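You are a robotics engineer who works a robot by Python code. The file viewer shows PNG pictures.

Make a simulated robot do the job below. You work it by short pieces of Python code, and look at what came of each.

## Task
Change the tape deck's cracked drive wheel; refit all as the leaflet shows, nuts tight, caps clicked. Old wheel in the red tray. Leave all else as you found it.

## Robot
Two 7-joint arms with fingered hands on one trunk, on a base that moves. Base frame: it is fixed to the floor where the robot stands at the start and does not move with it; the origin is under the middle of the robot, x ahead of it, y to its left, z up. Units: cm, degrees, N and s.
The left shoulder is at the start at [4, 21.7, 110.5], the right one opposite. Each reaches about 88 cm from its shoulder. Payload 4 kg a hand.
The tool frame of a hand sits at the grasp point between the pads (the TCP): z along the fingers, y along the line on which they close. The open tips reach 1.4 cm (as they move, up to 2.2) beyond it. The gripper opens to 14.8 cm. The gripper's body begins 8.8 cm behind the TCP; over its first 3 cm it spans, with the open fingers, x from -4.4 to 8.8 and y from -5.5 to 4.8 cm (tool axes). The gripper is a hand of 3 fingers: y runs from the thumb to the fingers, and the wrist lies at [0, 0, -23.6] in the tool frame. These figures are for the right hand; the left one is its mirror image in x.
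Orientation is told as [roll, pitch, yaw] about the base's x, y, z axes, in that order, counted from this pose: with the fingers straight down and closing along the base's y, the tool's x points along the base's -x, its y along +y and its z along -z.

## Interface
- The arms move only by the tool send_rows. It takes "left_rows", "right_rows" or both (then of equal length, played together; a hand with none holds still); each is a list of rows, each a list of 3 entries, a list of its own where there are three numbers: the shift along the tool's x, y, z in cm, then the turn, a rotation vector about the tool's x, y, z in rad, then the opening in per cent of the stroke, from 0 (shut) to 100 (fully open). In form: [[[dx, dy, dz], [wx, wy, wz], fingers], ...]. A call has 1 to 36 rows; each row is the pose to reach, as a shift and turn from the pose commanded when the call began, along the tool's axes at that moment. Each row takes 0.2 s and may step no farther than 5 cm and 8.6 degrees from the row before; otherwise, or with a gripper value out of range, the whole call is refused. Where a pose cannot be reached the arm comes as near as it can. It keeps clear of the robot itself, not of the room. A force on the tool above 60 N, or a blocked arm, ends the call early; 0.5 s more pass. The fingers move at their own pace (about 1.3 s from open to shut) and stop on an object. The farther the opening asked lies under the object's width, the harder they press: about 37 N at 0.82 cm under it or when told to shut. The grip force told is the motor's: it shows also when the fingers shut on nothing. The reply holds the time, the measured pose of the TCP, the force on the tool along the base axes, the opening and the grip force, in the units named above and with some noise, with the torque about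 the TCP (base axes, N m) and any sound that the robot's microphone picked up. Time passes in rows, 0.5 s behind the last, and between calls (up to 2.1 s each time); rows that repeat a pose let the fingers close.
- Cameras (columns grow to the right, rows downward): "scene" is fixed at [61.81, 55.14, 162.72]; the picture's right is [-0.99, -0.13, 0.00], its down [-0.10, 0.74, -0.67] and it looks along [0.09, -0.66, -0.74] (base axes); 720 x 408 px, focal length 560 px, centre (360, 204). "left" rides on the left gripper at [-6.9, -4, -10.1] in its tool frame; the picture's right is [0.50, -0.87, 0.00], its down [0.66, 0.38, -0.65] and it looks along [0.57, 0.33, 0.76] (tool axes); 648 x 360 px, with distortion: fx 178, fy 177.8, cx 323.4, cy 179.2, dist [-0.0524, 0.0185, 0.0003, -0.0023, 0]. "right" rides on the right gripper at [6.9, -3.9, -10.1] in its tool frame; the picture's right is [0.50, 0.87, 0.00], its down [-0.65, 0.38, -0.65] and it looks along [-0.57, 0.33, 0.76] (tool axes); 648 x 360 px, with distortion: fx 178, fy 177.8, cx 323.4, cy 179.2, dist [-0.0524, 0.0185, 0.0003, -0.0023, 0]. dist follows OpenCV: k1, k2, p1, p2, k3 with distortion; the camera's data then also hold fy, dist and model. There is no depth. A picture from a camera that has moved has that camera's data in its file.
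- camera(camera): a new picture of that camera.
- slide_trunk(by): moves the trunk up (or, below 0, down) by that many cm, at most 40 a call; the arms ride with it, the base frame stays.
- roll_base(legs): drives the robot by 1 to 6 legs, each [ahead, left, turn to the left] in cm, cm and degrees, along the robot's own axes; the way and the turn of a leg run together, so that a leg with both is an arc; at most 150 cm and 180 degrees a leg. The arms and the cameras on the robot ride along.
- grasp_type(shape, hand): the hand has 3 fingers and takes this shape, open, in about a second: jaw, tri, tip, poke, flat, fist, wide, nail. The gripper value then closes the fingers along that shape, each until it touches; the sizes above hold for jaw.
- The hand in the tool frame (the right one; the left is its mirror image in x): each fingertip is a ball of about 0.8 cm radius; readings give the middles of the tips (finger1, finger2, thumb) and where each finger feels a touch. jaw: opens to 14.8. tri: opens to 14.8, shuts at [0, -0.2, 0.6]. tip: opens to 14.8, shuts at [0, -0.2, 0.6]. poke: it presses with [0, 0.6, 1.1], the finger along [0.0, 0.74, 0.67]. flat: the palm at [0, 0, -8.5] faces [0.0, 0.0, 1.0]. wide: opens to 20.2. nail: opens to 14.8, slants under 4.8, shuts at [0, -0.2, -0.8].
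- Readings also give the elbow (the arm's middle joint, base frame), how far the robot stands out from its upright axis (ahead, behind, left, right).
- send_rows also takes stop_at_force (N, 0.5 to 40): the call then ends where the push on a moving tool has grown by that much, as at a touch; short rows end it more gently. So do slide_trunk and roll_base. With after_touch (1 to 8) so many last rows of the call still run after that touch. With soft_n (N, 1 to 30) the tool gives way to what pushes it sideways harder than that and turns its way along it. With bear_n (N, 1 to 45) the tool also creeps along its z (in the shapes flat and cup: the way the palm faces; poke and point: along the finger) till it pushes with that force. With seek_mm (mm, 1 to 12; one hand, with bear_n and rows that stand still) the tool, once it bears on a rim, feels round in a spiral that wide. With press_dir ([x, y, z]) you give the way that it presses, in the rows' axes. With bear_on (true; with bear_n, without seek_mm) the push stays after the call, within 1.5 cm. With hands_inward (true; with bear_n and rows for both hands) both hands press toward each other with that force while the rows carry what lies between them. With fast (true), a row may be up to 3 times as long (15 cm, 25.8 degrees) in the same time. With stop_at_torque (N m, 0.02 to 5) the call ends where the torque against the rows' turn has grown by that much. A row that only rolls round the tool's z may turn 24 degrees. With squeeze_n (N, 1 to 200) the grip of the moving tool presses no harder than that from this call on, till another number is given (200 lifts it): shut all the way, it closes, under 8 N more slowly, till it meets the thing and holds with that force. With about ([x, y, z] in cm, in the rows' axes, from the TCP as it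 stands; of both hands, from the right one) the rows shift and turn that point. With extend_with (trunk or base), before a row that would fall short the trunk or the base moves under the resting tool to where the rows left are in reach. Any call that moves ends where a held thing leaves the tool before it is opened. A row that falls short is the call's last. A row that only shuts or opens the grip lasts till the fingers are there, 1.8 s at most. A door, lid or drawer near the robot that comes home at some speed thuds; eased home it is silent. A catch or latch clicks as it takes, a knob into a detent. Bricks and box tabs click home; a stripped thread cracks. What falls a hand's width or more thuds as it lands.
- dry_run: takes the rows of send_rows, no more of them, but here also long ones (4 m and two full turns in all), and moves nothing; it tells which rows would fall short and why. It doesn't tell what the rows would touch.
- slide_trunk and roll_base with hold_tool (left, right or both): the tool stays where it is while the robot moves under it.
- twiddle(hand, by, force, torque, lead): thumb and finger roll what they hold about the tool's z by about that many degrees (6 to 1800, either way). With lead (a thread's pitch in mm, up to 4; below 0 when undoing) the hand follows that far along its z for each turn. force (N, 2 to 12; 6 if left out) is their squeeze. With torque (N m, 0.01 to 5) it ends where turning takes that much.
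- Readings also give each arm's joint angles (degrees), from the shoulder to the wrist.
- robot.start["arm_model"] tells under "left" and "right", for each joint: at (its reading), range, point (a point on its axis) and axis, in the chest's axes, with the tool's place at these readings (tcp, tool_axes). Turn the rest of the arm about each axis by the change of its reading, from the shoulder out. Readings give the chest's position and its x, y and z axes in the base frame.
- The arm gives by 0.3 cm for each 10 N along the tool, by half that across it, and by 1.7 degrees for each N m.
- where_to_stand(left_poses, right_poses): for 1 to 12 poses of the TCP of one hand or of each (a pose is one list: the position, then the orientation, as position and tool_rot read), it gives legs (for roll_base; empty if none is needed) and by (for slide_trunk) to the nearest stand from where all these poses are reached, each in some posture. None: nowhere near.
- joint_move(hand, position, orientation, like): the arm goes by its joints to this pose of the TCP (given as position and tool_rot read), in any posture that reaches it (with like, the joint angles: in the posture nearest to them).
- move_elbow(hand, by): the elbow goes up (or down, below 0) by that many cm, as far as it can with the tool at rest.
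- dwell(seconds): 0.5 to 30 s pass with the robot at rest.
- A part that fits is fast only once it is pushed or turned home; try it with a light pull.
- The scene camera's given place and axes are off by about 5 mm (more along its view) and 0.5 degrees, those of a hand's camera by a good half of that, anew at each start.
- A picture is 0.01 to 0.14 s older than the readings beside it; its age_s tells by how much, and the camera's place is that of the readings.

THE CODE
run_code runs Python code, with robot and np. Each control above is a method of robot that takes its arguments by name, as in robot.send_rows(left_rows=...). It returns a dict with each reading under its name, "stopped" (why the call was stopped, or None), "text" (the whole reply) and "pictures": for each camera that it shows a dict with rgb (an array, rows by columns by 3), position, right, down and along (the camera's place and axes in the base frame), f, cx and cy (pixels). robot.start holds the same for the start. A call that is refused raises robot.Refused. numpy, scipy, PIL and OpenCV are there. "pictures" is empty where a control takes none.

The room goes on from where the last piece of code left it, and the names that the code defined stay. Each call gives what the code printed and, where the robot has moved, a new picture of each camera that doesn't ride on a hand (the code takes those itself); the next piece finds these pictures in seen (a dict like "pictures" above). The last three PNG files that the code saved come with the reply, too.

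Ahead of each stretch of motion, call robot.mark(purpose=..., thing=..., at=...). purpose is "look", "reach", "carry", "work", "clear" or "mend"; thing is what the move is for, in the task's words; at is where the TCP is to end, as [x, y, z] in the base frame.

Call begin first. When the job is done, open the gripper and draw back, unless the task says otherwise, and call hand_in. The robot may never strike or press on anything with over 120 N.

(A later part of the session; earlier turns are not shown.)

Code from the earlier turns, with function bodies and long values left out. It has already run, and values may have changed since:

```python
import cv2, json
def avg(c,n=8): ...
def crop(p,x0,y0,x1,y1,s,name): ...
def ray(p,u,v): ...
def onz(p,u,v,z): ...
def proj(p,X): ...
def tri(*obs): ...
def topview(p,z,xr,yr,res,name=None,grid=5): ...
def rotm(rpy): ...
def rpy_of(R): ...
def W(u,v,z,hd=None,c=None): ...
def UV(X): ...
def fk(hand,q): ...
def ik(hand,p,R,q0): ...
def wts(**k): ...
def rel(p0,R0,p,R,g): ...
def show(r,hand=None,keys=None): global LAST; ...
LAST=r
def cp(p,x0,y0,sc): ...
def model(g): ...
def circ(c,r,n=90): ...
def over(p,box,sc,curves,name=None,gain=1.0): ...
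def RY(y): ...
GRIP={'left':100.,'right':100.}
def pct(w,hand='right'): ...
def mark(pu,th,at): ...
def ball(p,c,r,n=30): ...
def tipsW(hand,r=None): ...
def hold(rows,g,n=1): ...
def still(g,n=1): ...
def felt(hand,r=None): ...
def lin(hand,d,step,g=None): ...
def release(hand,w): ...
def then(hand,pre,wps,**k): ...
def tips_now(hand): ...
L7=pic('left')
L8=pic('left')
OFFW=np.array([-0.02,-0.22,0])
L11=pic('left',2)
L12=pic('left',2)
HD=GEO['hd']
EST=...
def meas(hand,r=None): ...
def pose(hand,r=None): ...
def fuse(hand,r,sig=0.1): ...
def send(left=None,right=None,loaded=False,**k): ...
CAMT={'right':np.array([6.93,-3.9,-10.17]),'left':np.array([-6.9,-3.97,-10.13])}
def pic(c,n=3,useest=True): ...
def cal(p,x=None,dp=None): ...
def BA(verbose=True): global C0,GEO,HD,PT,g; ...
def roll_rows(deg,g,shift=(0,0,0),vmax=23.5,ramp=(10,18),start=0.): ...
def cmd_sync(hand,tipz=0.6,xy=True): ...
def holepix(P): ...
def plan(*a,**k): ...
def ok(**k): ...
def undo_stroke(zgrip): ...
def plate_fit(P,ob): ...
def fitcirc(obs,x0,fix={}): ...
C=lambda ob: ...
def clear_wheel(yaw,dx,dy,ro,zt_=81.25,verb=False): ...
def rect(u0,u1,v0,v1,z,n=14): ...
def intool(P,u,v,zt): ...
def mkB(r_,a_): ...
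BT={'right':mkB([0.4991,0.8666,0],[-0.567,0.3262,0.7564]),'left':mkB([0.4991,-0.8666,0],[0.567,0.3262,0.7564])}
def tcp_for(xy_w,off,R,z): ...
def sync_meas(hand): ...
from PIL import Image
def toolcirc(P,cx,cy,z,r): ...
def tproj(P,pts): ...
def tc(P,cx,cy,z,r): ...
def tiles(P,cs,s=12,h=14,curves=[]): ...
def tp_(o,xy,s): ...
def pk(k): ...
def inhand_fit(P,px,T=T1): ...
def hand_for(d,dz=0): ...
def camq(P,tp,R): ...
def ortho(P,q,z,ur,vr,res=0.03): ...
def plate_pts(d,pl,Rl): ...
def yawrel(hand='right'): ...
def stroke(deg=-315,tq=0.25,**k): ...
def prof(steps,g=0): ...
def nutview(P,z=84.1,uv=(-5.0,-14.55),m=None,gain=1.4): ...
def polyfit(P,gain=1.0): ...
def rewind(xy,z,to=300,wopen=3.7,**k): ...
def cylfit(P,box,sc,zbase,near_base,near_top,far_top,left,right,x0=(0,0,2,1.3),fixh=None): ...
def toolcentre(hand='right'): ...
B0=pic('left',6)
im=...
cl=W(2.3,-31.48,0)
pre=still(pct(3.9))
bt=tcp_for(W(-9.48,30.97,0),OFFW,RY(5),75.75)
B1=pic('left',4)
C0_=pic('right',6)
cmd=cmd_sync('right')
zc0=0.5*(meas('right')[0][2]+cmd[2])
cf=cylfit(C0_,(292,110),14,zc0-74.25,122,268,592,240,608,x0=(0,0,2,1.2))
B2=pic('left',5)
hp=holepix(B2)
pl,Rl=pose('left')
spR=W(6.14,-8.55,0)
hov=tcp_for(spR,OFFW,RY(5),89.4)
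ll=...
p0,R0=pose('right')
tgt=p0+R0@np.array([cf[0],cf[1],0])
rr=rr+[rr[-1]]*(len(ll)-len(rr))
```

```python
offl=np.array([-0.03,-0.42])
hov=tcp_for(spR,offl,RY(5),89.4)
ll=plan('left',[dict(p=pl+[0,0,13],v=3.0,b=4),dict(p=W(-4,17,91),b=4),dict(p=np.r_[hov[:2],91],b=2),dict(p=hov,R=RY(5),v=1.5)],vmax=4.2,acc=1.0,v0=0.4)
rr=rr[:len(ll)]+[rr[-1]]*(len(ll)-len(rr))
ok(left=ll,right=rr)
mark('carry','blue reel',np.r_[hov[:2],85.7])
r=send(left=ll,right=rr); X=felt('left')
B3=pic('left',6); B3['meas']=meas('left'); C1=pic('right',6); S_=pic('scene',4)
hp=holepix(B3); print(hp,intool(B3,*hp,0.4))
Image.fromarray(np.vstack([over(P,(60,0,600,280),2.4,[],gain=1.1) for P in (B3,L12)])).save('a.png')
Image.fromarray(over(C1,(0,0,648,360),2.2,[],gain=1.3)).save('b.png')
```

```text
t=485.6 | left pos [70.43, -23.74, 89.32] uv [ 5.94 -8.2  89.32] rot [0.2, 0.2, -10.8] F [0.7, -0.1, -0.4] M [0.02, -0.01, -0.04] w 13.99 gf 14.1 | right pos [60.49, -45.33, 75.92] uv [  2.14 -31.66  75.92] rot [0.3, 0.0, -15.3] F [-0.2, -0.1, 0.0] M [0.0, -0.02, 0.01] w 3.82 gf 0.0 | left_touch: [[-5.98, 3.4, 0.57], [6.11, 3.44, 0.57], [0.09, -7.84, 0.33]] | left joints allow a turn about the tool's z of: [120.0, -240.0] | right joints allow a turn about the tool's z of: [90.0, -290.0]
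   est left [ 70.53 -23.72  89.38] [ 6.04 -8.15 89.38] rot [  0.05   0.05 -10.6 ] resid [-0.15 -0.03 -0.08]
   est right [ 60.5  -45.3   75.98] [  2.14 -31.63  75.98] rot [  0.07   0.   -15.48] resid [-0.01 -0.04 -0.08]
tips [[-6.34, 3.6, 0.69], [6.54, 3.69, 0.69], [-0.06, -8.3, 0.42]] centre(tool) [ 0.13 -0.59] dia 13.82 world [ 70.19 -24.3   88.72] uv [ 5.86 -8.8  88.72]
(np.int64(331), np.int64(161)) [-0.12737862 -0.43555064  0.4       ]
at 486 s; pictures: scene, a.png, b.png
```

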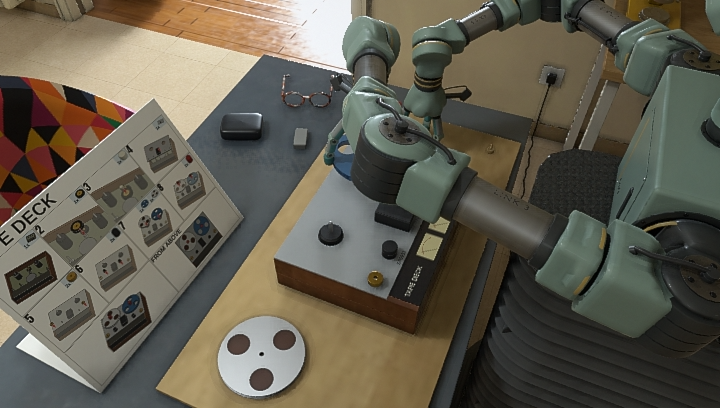

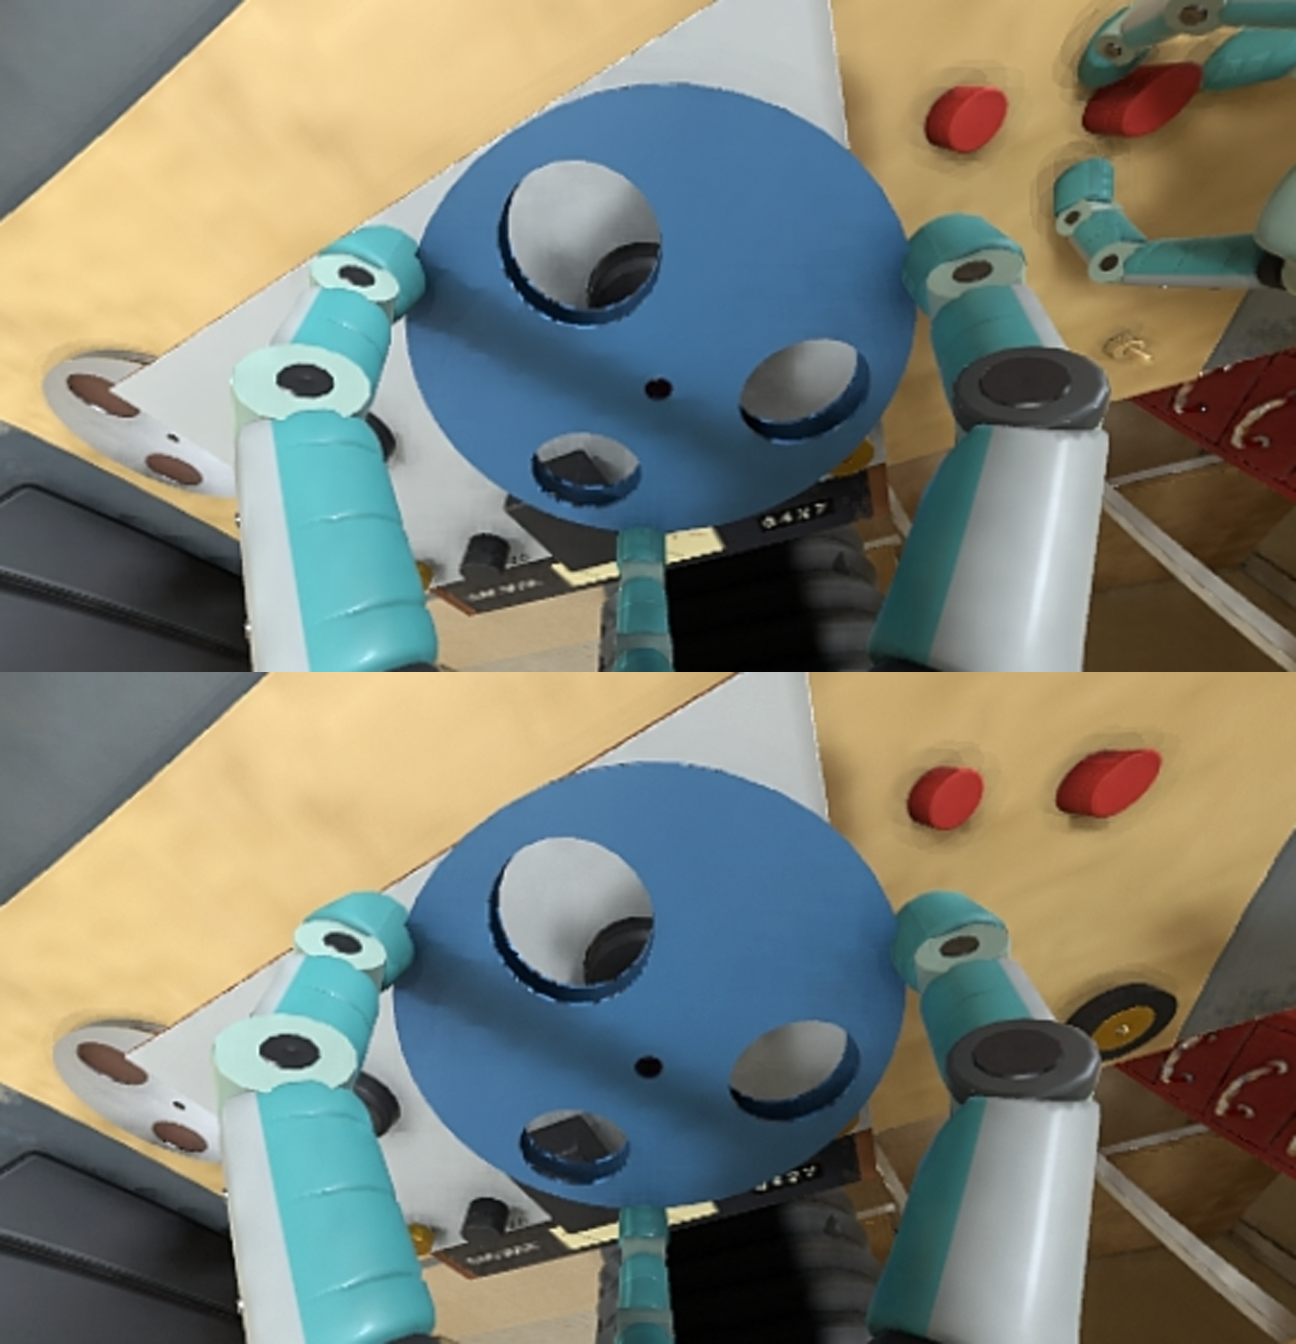

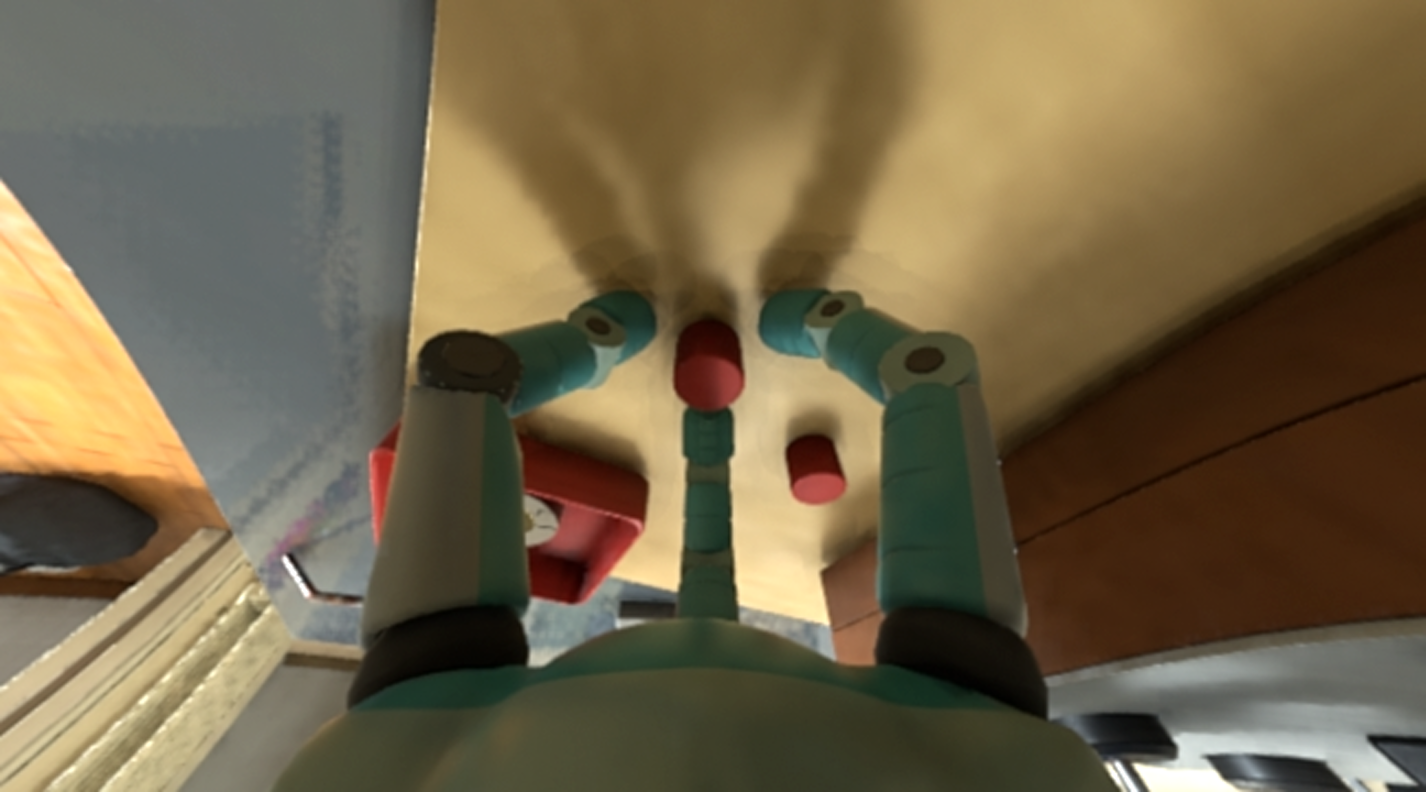

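```python
def tooltp(P):
    A=np.stack([P['right'],P['down'],P['along']],1); u_,_,vt=np.linalg.svd(A); A=u_@vt; Rt=A@BT[P['cam']]; return P.get('rawpos',P['position'])-Rt@CAMT[P['cam']],Rt
def orth_mark(P,m,z,ur,vr,res,circs,gain=1.5):
    im=np.clip(ortho(P,camq(P,*m),z,ur,vr,res)*gain,0,255).astype(np.uint8)
    for (u,v,rad) in circs:
        for t in np.linspace(0,2*np.pi,48,endpoint=False):
            cv2.circle(im,(int(round((vr[1]-v-rad*np.sin(t))/res)),int(round((ur[1]-u-rad*np.cos(t))/res))),1,(0,255,0),-1)
    return im
cmd=cmd_sync('left'); print(UV(cmd),UV(meas('left')[0]))
mB3=(0.5*(cmd+meas('left')[0]),meas('left')[1]); print(UV(mB3[0]))
a=orth_mark(B3,mB3,84.25,(3,15),(-18,-4),0.02,[(6.14,-8.55,2.1)],2.2)
b=orth_mark(L12,tooltp(L12),84.25,(3,15),(-18,-4),0.02,[(6.14,-8.55,2.1)],2.2)
a2=orth_mark(B3,mB3,82.9,(3,15),(-18,-4),0.02,[(13.46,-16.86,.1)],1.0)
b2=orth_mark(L11,tooltp(L11),82.9,(3,15),(-18,-4),0.02,[(13.46,-16.86,.1)],1.0)
Image.fromarray(np.vstack([np.hstack([a,b]),np.hstack([a2,b2])])).save('a.png')
im=np.hstack([over(P,(310,145,350,185),11,[],gain=1.4) for P in (B3,L12,L11)]); Image.fromarray(im).save('b.png')
```

```text
[ 5.98 -8.19 89.4 ] [ 5.94 -8.2  89.32]
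[ 5.96 -8.19 89.36]
at 486 s; pictures: scene, a.png, b.png
```

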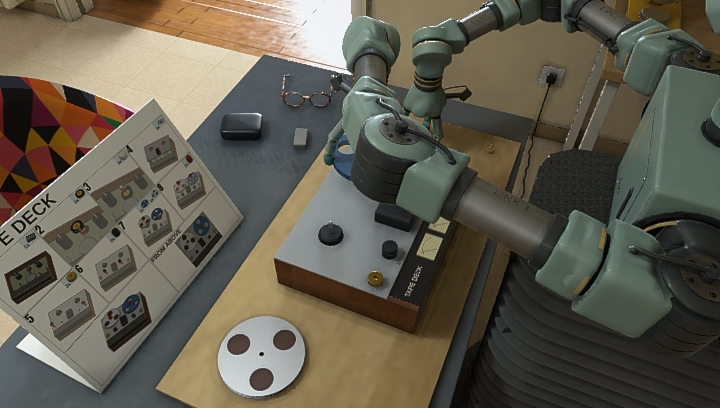

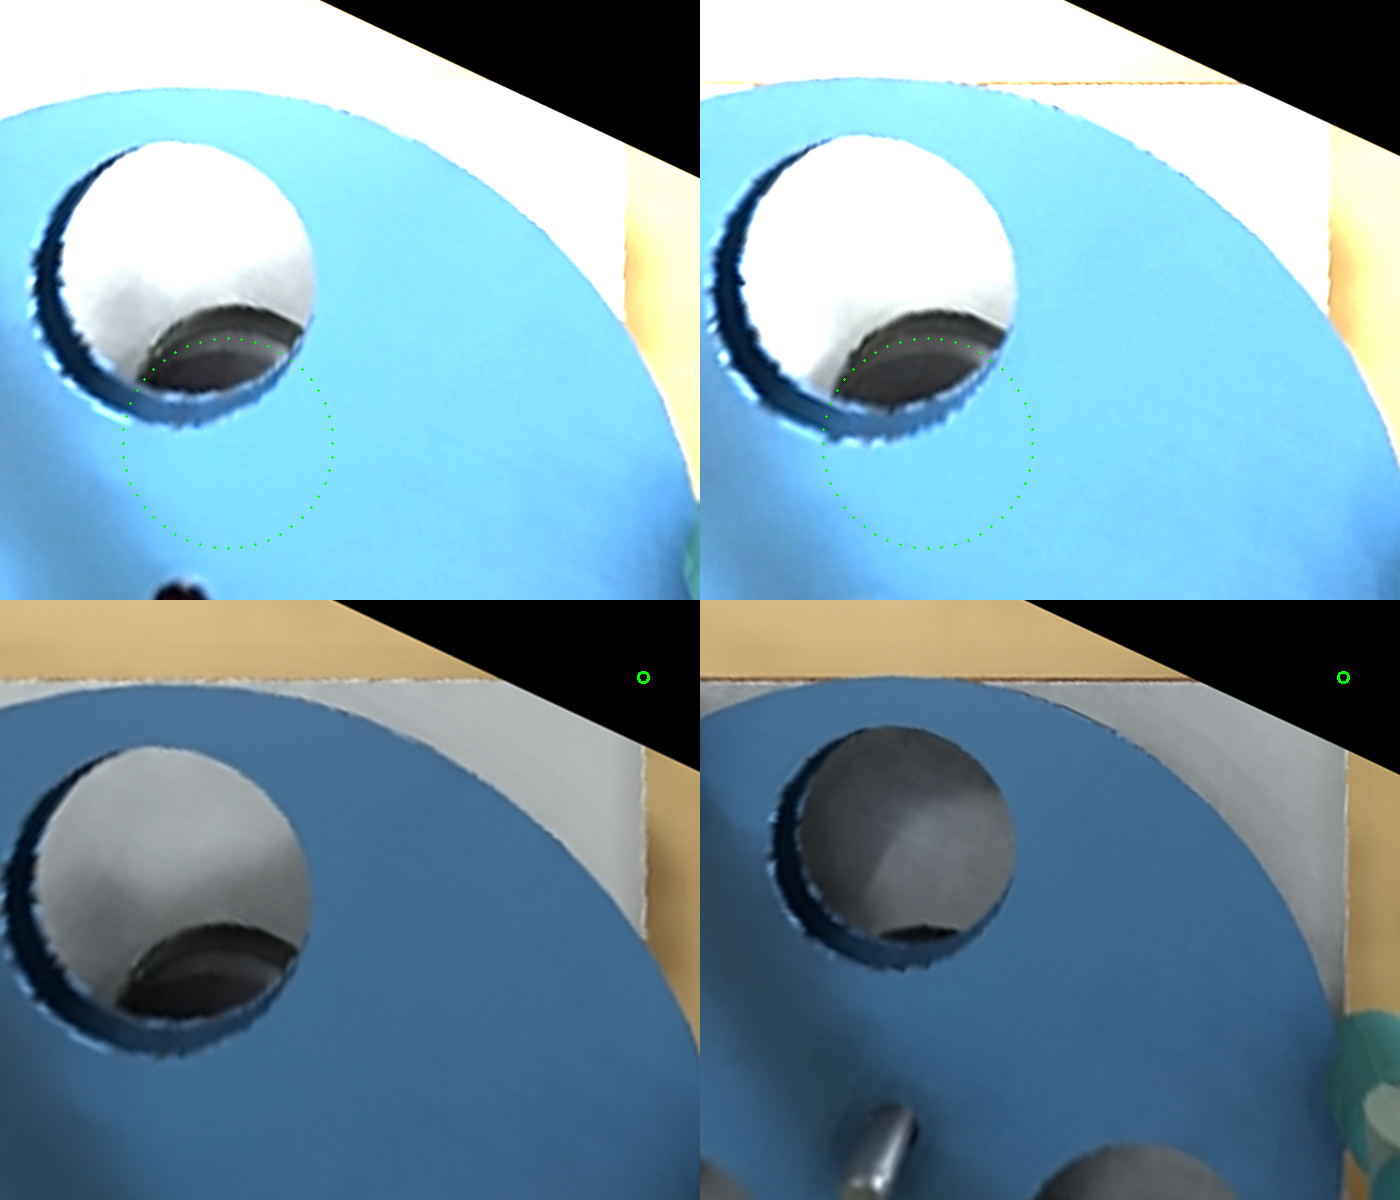

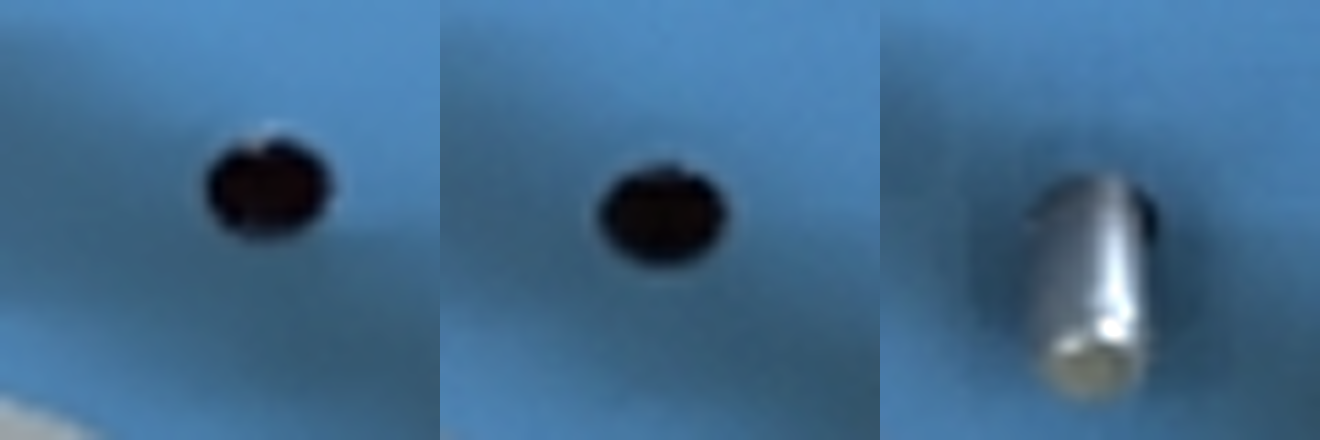

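```python
h3=intool(B3,333.9,161.6,0.38); print(h3.round(2),'hole now',UV(mB3[0]+mB3[1]@h3))
m11=tooltp(L11); h11=intool(L11,328.7,164.9,m11[0][2]-85.35); print(h11.round(2),'spindle (L11)',UV(m11[0]+m11[1]@h11))
t11=intool(L11,310+212/11-.5,145+368/11-.5,m11[0][2]-86.9); print('tip',UV(m11[0]+m11[1]@t11))
m12=tooltp(L12); h12=intool(L12,310+223/11-.5,145+215/11-.5,0.31); print('L12 hole',UV(m12[0]+m12[1]@h12))
print(UV(PT['capR']),UV([70.43,-24.16]))
# reel outline in hand: tilt check
def rimpts(P,c,rad,z):
    return tproj(P,circ([c[0],c[1],z],rad,90))
Image.fromarray(over(B3,(200,20,460,240),5,[rimpts(B3,h3,7.35,0.38)],gain=1.1)).save('a.png')
```

```text
[ 0.01 -0.6   0.38] hole now [ 6.   -8.79 88.98]
[ 0.04 -0.15  0.31] spindle (L11) [ 6.15 -8.53 85.35]
tip [ 6.24 -8.55 86.9 ]
L12 hole [ 6.16 -8.82 89.92]
[ 6.14 -8.55 87.48] [ 6.05 -8.6 ]
at 486 s; pictures: a.png
```

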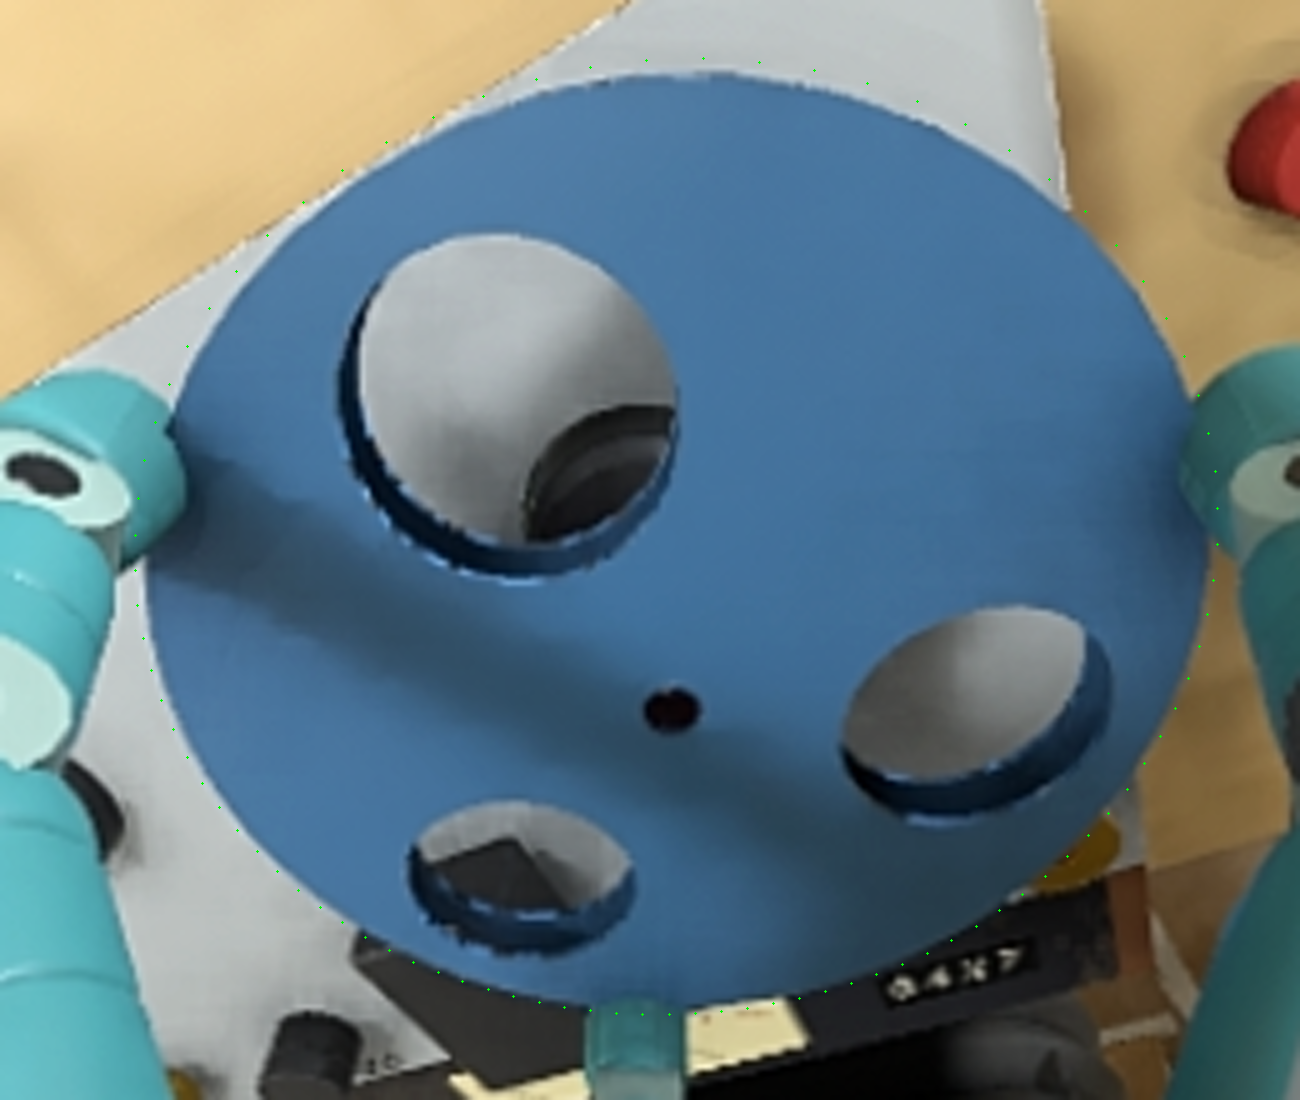

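```python
pl,Rl=pose('left')
d=W(0.16,0.23,0)-W(0,0,0); p1=pl+d
rows=[rel(pl,Rl,np.r_[(pl+d*f)[:2],z],Rl,GRIP['left']) for f,z in ((.6,89.2),(1,88.9),(1,88.6),(1,88.35),(1,88.1),(1,87.8),(1,87.4),(1,87.0),(1,86.6),(1,86.25),(1,85.95),(1,85.75),(1,85.6))]
r=send(left=rows,stop_at_force=2.5); X=felt('left')
B4=pic('left',5)
Image.fromarray(np.hstack([over(P,(250,100,410,230),4.4,[],gain=1.2) for P in (B4,L11)])).save('a.png')
```

```text
t=488.9 | STOPPED: stopped in row 13 (left hand): the force on the tool changed by as much as was asked; the commanded pose now lies on the row's line, as far along as the tool got | left pos [70.57, -23.55, 85.83] uv [ 6.02 -7.98 85.83] rot [0.2, 0.2, -10.8] F [0.4, -2.0, -0.5] M [-0.04, 0.01, 0.0] w 13.65 gf 14.1 | left_touch: [[-5.99, 3.41, 0.59], [5.87, 3.6, 0.59], [0.06, -7.68, 0.58]] | left joints allow a turn about the tool's z of: [120.0, -240.0] | stopped in row 13 (left hand): the force on the tool changed by as much as was asked; the commanded pose now lies on the row's line, as far along as the tool got
   est left [ 70.67 -23.56  85.83] [ 6.12 -7.96 85.83] rot [  0.09   0.09 -10.65] resid [-0.12  0.02  0.23]
tips [[-6.34, 3.64, 0.67], [6.19, 3.74, 0.57], [0.01, -8.11, 0.68]] centre(tool) [-0.04 -0.55] dia 13.53 world [ 70.51 -24.09  85.19] uv [ 6.11 -8.52 85.19]
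at 489 s; pictures: scene, a.png
```

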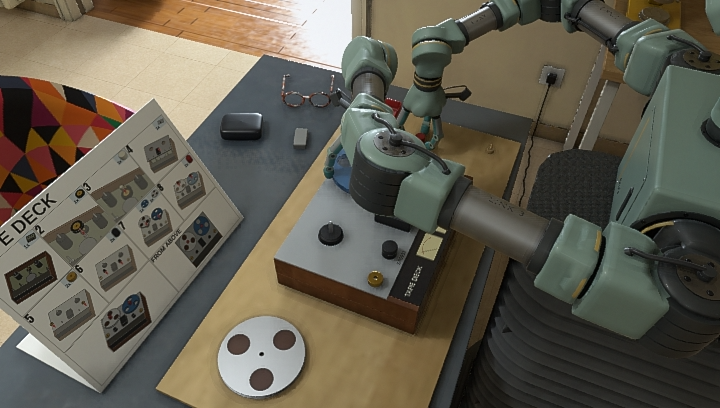

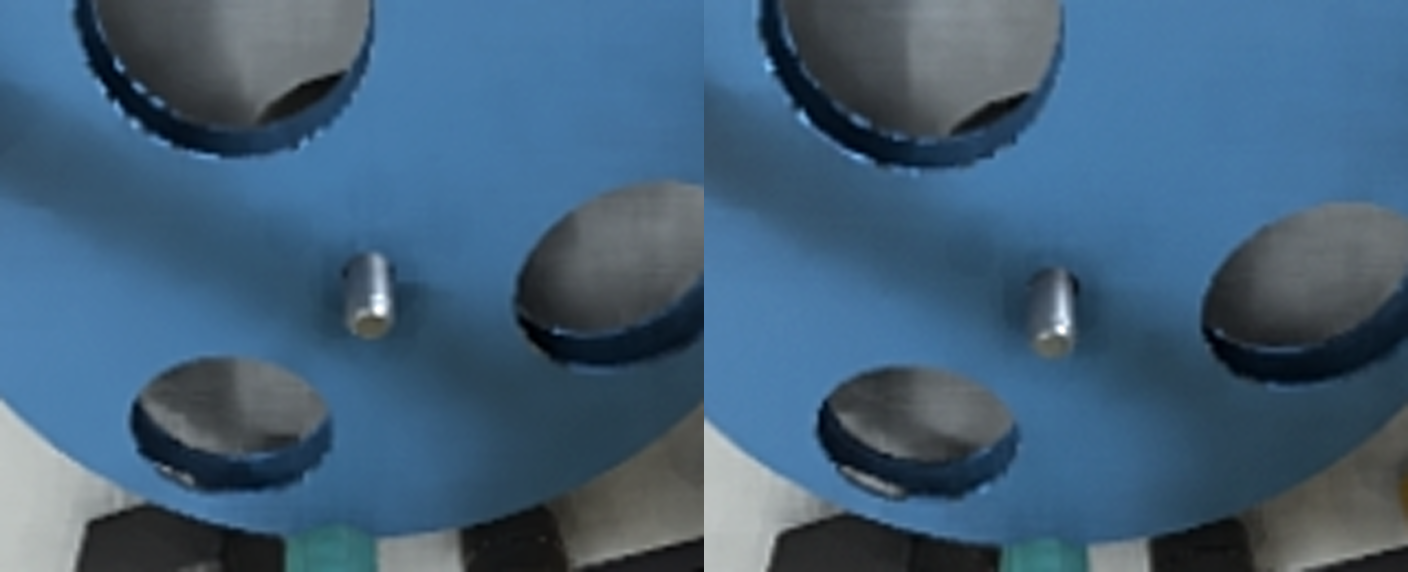

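```python
cmd_sync('left'); pl,Rl=pose('left'); print(UV(pl))
g_=pct(16.5,'left')
dv=W(0,-0.35,0)-W(0,0,0)
pre=[rel(pl,Rl,pl,Rl,g_),rel(pl,Rl,pl+dv*.5,Rl,g_),rel(pl,Rl,pl+dv,Rl,g_)]
st=tcp_for(W(8.65,30.9,0),OFFW,RY(55),81.0)
old=EST['left']['p'].copy(); EST['left']['p']=pl+dv
ll=then('left',pre,[dict(p=pl+dv+[0,0,5.2],v=2.6,b=2.5),dict(p=np.r_[st[:2],90.5]+W(0,-1,0)-W(0,0,0),R=RY(55),g=pct(16.6,'left'),b=4.5),dict(p=st,v=3.0)],vend=0.8)
EST['left']['p']=old
o=np.array(pre[-1][0]); ll=pre+[[[float(x) for x in np.array(r_[0])+o],r_[1],r_[2]] for r_ in ll[3:]]
print(len(ll),np.array([UV(pl+Rl@np.array(r_[0])) for r_ in ll]).round(1).tolist())
ok(left=ll)
mark('reach','silver reel',np.r_[st[:2],75.75])
r=send(left=ll)
V0=pic('left',6); SB=pic('scene',4)
cmd=cmd_sync('left'); print(UV(cmd))
Image.fromarray(over(V0,(60,0,600,280),2.5,[circ(W(8.65,30.9,75.35),7.25,120),circ(W(8.65,30.9,75.35),.4,20)],gain=1.0)).save('a.png')
Image.fromarray(over(SB,(260,120,500,350),4,[],gain=1.3)).save('b.png')
```

```text
[ 6.13 -7.99 85.84]
20 [[6.1, -8.0, 85.8], [6.1, -8.2, 85.8], [6.1, -8.3, 85.8], [6.1, -8.3, 87.0], [6.1, -8.3, 89.2], [6.2, -7.3, 90.7], [6.3, -4.9, 91.0], [6.6, -0.9, 90.9], [6.8, 3.4, 90.9], [7.1, 7.8, 90.8], [7.4, 12.1, 90.8], [7.6, 16.5, 90.7], [7.9, 20.8, 90.6], [8.2, 24.9, 90.6], [8.3, 27.6, 90.2], [8.4, 29.2, 89.2], [8.4, 30.2, 87.5], [8.5, 30.6, 84.8], [8.5, 30.9, 82.3], [8.5, 31.0, 81.0]]
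t=495.4 | left pos [83.43, 13.33, 81.02] uv [ 8.54 31.   81.02] rot [0.1, 0.1, 39.6] F [-0.3, 0.3, -0.2] M [0.02, 0.0, 0.0] w 16.32 gf 0.0 | left joints allow a turn about the tool's z of: [140.0, -220.0]
   est left [83.38 13.35 81.01] [ 8.48 31.01 81.01] rot [2.00e-02 3.00e-02 3.95e+01] resid [ 0.07 -0.03  0.02]
[ 8.46 31.06 80.91]
at 495 s; pictures: scene, a.png, b.png
```

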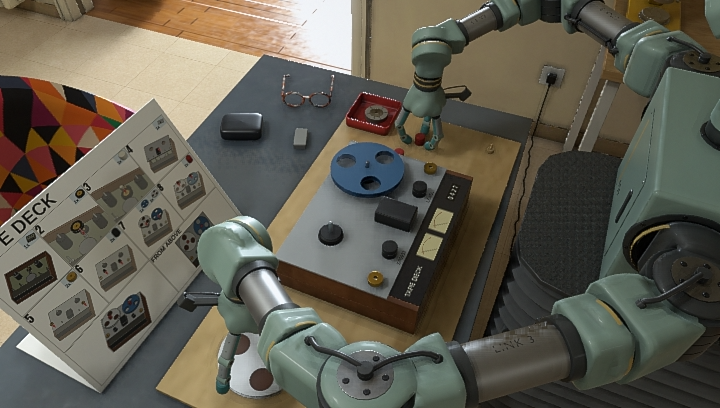

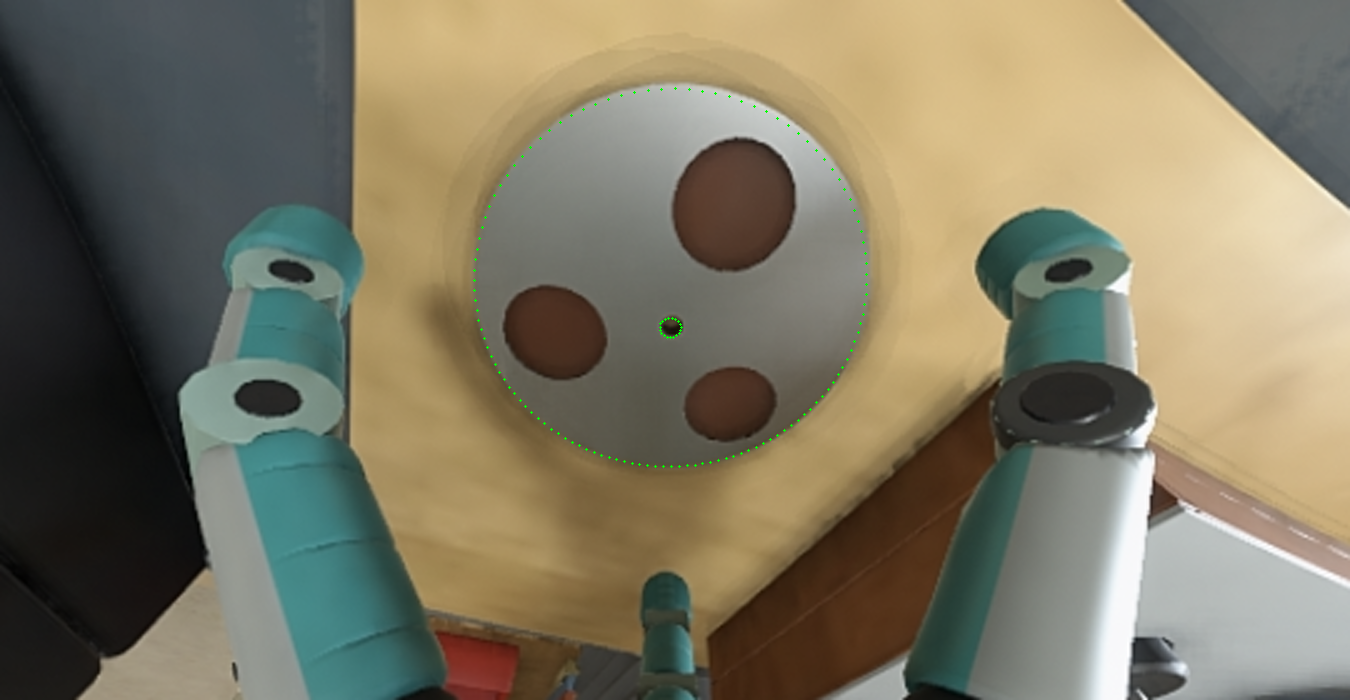

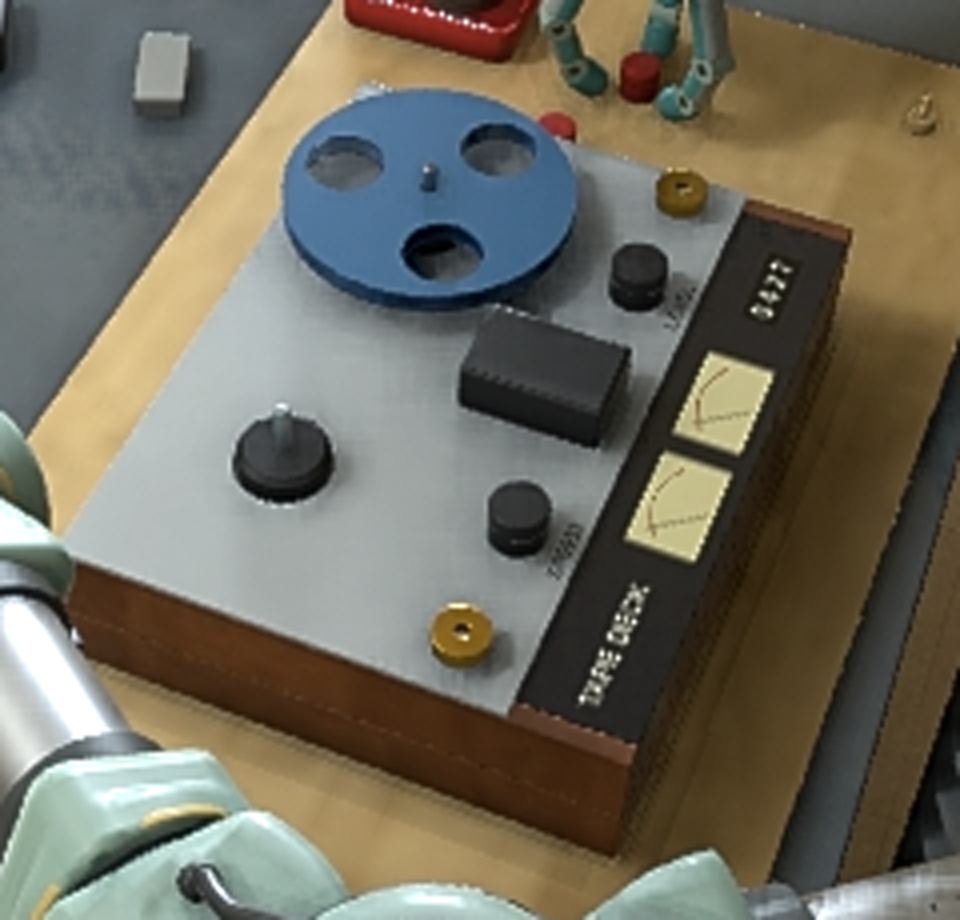

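```python
pl,Rl=pose('left')
st=tcp_for(W(8.68,30.9,0),OFFW,RY(55),75.75)
ll=plan('left',[dict(p=st,R=RY(55))],vmax=1.5,vend=0.4)
r=send(left=ll,right=still(0,len(ll)))
r=send(left=still(pct(12,'left'))); X=felt('left'); felt('right'); print(LAST['right_gripper_force'],LAST['right_width'])
zcap=meas('right')[0][2]; C2=pic('right',5)
V1=pic('left',5); offl=toolcentre('left'); zpl=meas('left')[0][2]
Image.fromarray(np.hstack([over(V1,(310,145,350,185),11,[],gain=1.2),over(C2,(302,140,342,180),11,[],gain=1.4)])).save('b.png')
assert LAST['left_gripper_force']>6 and LAST['left_width']>13 and np.linalg.norm(offl)<1
pl,Rl=pose('left'); spL=W(6.14,8.55,0)
hov=tcp_for(spL,offl,RY(55),89.4)
ll=plan('left',[dict(p=pl+[0,0,14.8],v=3.0,b=4),dict(p=np.r_[hov[:2],90.8],b=2),dict(p=hov,R=RY(55),v=1.5)],vmax=4.0,acc=1.0,v0=0.4)
print(len(ll),np.array([UV(pl+Rl@np.array(r_[0])) for r_ in ll]).round(1).tolist()); ok(left=ll)
mark('carry','silver reel',np.r_[hov[:2],85.7])
r=send(left=ll); X=felt('left')
V2=pic('left',6)
cmd=cmd_sync('left'); mV2=(0.5*(cmd+meas('left')[0]),meas('left')[1]); print(UV(cmd),UV(mV2[0]))
a2=orth_mark(V2,mV2,82.9,(1,15),(4,18),0.02,[(13.46,16.86,.1)],1.0)
b2=orth_mark(L7,tooltp(L7),82.9,(1,15),(4,18),0.02,[(13.46,16.86,.1)],1.0)
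Image.fromarray(np.hstack([a2,b2])).save('a.png')
im=np.hstack([over(P,(310,145,350,185),11,[],gain=1.2) for P in (V2,L8,L7)]); Image.fromarray(im).save('c.png')
```

```text
t=496.8 | left pos [83.43, 13.26, 75.76] uv [ 8.55 30.93 75.76] rot [0.1, 0.2, 39.6] F [0.2, 0.3, -1.0] M [-0.01, 0.03, -0.01] w 16.32 gf 0.0 | right pos [60.59, -45.21, 75.94] uv [  2.21 -31.52  75.94] rot [0.2, 0.0, -15.3] F [0.6, 0.1, -0.2] M [-0.02, -0.04, 0.02] w 1.9 gf 27.6 | right_touch: [[1.01, 0.64, 0.4], [-0.99, 0.62, 0.51], [-0.13, -0.97, 0.42]] | left joints allow a turn about the tool's z of: [150.0, -220.0] | right joints allow a turn about the tool's z of: [90.0, -290.0]
   est left [83.4  13.33 75.75] [ 8.5  30.99 75.75] rot [2.00e-02 5.00e-02 3.95e+01] resid [ 0.04 -0.09  0.01]
   est right [ 60.51 -45.28  75.98] [  2.15 -31.61  75.98] rot [  0.11   0.   -15.43] resid [ 0.09  0.09 -0.04]
t=497.9 | left pos [83.33, 13.36, 75.84] uv [ 8.43 31.   75.84] rot [0.2, 0.1, 39.6] F [-1.0, 1.5, 1.2] M [0.05, 0.1, 0.0] w 14.01 gf 14.2 | left_mean force: [-0.07, 0.76, 0.43] | left_touch: [[-6.19, 3.52, 0.51], [6.08, 3.35, 0.48], [-0.1, -7.49, 0.3]] | right_mean force: [-0.06, 0.16, -0.13] | right_touch: [[1.03, 0.63, 0.4], [-0.96, 0.73, 0.46], [-0.05, -1.07, 0.37]] | left joints allow a turn about the tool's z of: [150.0, -220.0]
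   est left [83.38 13.34 75.77] [ 8.49 30.99 75.77] rot [ 0.07  0.06 39.52] resid [-0.07  0.03  0.09]
tips [[-6.67, 3.77, 0.6], [6.62, 3.62, 0.72], [0.03, -8.1, 0.58]] centre(tool) [-0.07 -0.33] dia 13.94 world [83.59 13.15 75.21] uv [ 8.74 30.87 75.21]
tips [[1.36, 0.81, 0.41], [-1.41, 1.0, 0.52], [0.06, -1.34, 0.47]] centre(tool) [-0.07  0.21] dia 1.51 world [ 60.71 -45.02  75.48] uv [  2.27 -31.3   75.48]
28.3 1.89
15 [[8.5, 31.0, 76.6], [8.5, 31.0, 78.4], [8.5, 31.0, 81.0], [8.5, 31.0, 83.9], [8.5, 31.0, 86.8], [8.4, 30.5, 89.0], [8.3, 29.2, 90.2], [8.0, 26.8, 90.6], [7.6, 23.2, 90.6], [7.1, 19.4, 90.7], [6.6, 15.6, 90.7], [6.2, 12.2, 90.8], [6.0, 9.8, 90.8], [5.8, 8.8, 90.1], [5.8, 8.7, 89.4]]
t=502.3 | left pos [74.83, -7.55, 89.38] uv [ 5.84  8.58 89.38] rot [0.2, 0.1, 39.6] F [-0.5, 0.4, -1.9] M [0.02, 0.01, -0.01] w 14.03 gf 14.1 | left_touch: [[-6.19, 3.51, 0.49], [6.09, 3.52, 0.65], [-0.02, -7.64, 0.48]] | right_touch: [[1.01, 0.58, 0.42], [-1.01, 0.63, 0.55], [-0.11, -0.99, 0.48]] | left joints allow a turn about the tool's z of: [170.0, -200.0]
   est left [74.84 -7.47 89.4 ] [ 5.83  8.66 89.4 ] rot [5.00e-02 3.00e-02 3.95e+01] resid [-0.01 -0.1  -0.02]
tips [[-6.57, 3.71, 0.58], [6.62, 3.62, 0.72], [0.03, -8.1, 0.58]] centre(tool) [-0.   -0.37] dia 13.86 world [75.06 -7.83 88.75] uv [ 6.14  8.37 88.75]
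[ 5.77  8.7  89.43] [ 5.81  8.64 89.4 ]
at 502 s; pictures: scene, b.png, a.png, c.png
```

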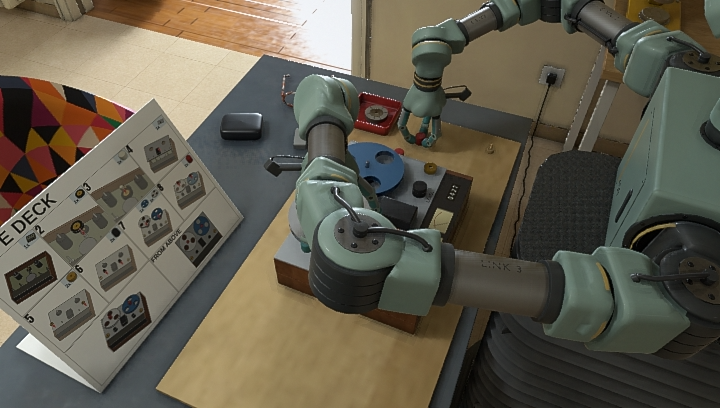

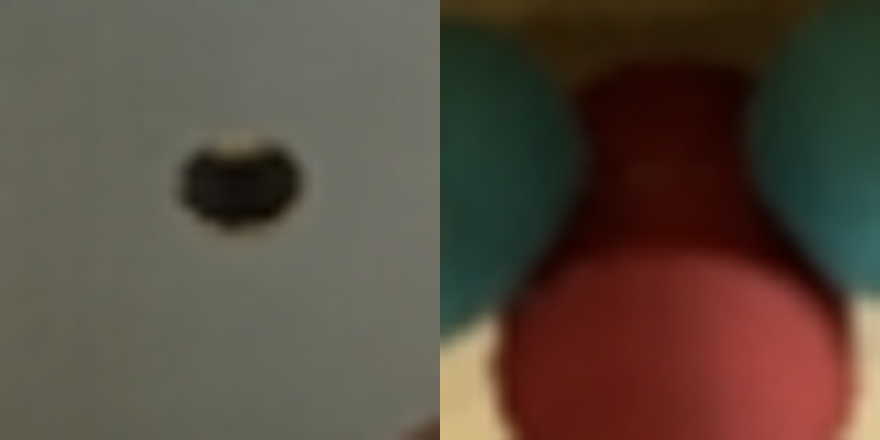

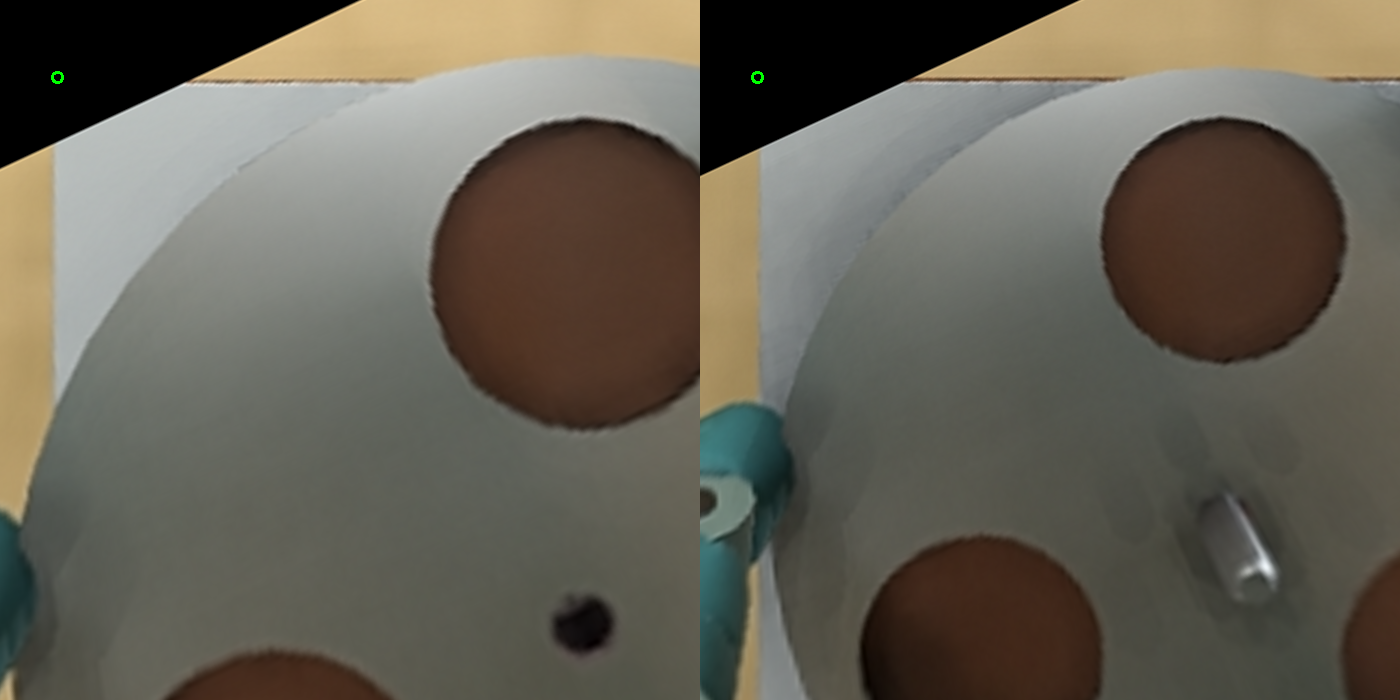

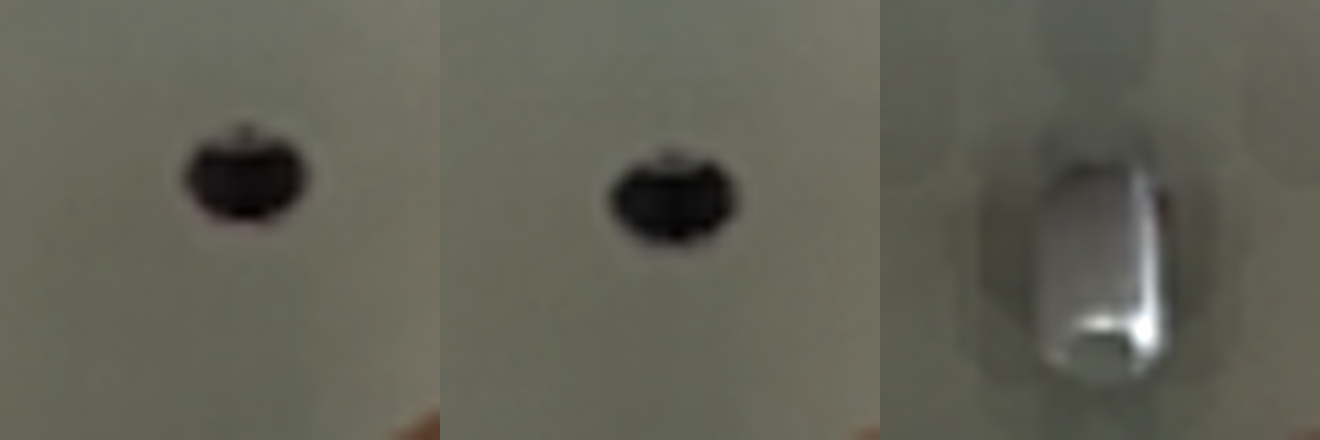

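```python
h=intool(V2,331.95,160.3,0.45); hw=UV(mV2[0]+mV2[1]@h); print(h.round(2),'hole now',hw)
m7=tooltp(L7); h7=intool(L7,329.7,163.4,m7[0][2]-85.35); print(h7.round(2),'spindle (L7)',UV(m7[0]+m7[1]@h7))
t7=intool(L7,310+220/11-.5,145+352/11-.5,m7[0][2]-86.9); print('tip',UV(m7[0]+m7[1]@t7))
print(UV(PT['capL']),UV([75.1,-7.7]))
# other deck features for the frame offset
a2=orth_mark(V2,mV2,82.5,(-15,-1),(-4,18),0.032,[(-7.98,16.86,.1)],1.3)
b2=orth_mark(L7,m7,82.5,(-15,-1),(-4,18),0.032,[(-7.98,16.86,.1)],1.3)
Image.fromarray(np.hstack([a2,b2])).save('a.png')
```

```text
[-0.12 -0.51  0.45] hole now [ 6.29  8.44 88.95]
[ 0.   -0.26  0.38] spindle (L7) [ 6.23  8.4  85.35]
tip [ 6.27  8.46 86.9 ]
[ 6.14  8.55 87.48] [6.14 8.51]
at 502 s; pictures: a.png
```

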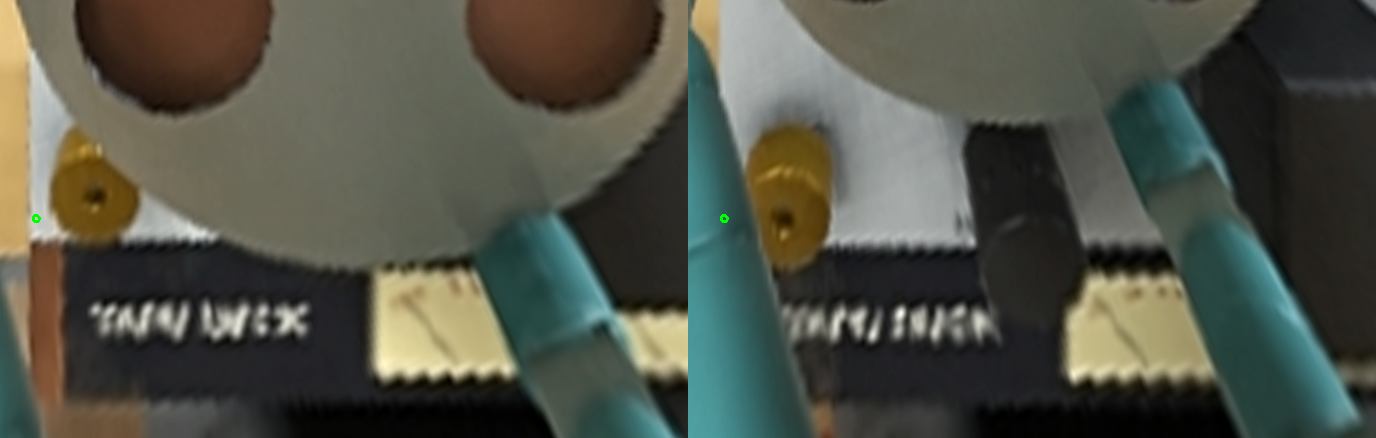

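```python
pl,Rl=pose('left')
d=W(-0.05,0.09,0)-W(0,0,0)
rows=[rel(pl,Rl,np.r_[(pl+d*f)[:2],z],Rl,GRIP['left']) for f,z in ((.6,89.2),(1,88.9),(1,88.6),(1,88.35),(1,88.1),(1,87.8),(1,87.4),(1,87.0),(1,86.6),(1,86.25),(1,85.95),(1,85.75),(1,85.6))]
r=send(left=rows,stop_at_force=3); X=felt('left')
V3=pic('left',5)
Image.fromarray(np.hstack([over(P,(250,100,410,230),4.4,[],gain=1.2) for P in (V3,L7)])).save('a.png')
```

```text
t=505.6 | STOPPED: stopped in row 13 (left hand): the force on the tool changed by as much as was asked; the commanded pose now lies on the row's line, as far along as the tool got | left pos [74.73, -7.26, 85.87] uv [ 5.67  8.83 85.87] rot [-0.1, 0.0, 39.6] F [0.3, -0.2, -1.2] M [-0.01, -0.01, 0.02] w 13.96 gf 14.6 | left_touch: [[-6.18, 3.57, 0.52], [6.13, 3.5, 0.48], [0.02, -7.51, 0.44]] | right_touch: [[1.0, 0.46, 0.4], [-0.94, 0.67, 0.42], [-0.13, -1.05, 0.36]] | left joints allow a turn about the tool's z of: [170.0, -200.0] | stopped in row 13 (left hand): the force on the tool changed by as much as was asked; the commanded pose now lies on the row's line, as far along as the tool got
   est left [74.76 -7.31 85.87] [ 5.71  8.8  85.87] rot [1.000e-02 2.000e-02 3.952e+01] resid [-0.04  0.06  0.27]
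tips [[-6.6, 3.85, 0.64], [6.61, 3.67, 0.69], [0.03, -8.1, 0.58]] centre(tool) [-0.05 -0.33] dia 13.94 world [74.98 -7.48 85.23] uv [ 5.97  8.68 85.23]
at 506 s; pictures: scene, a.png
```

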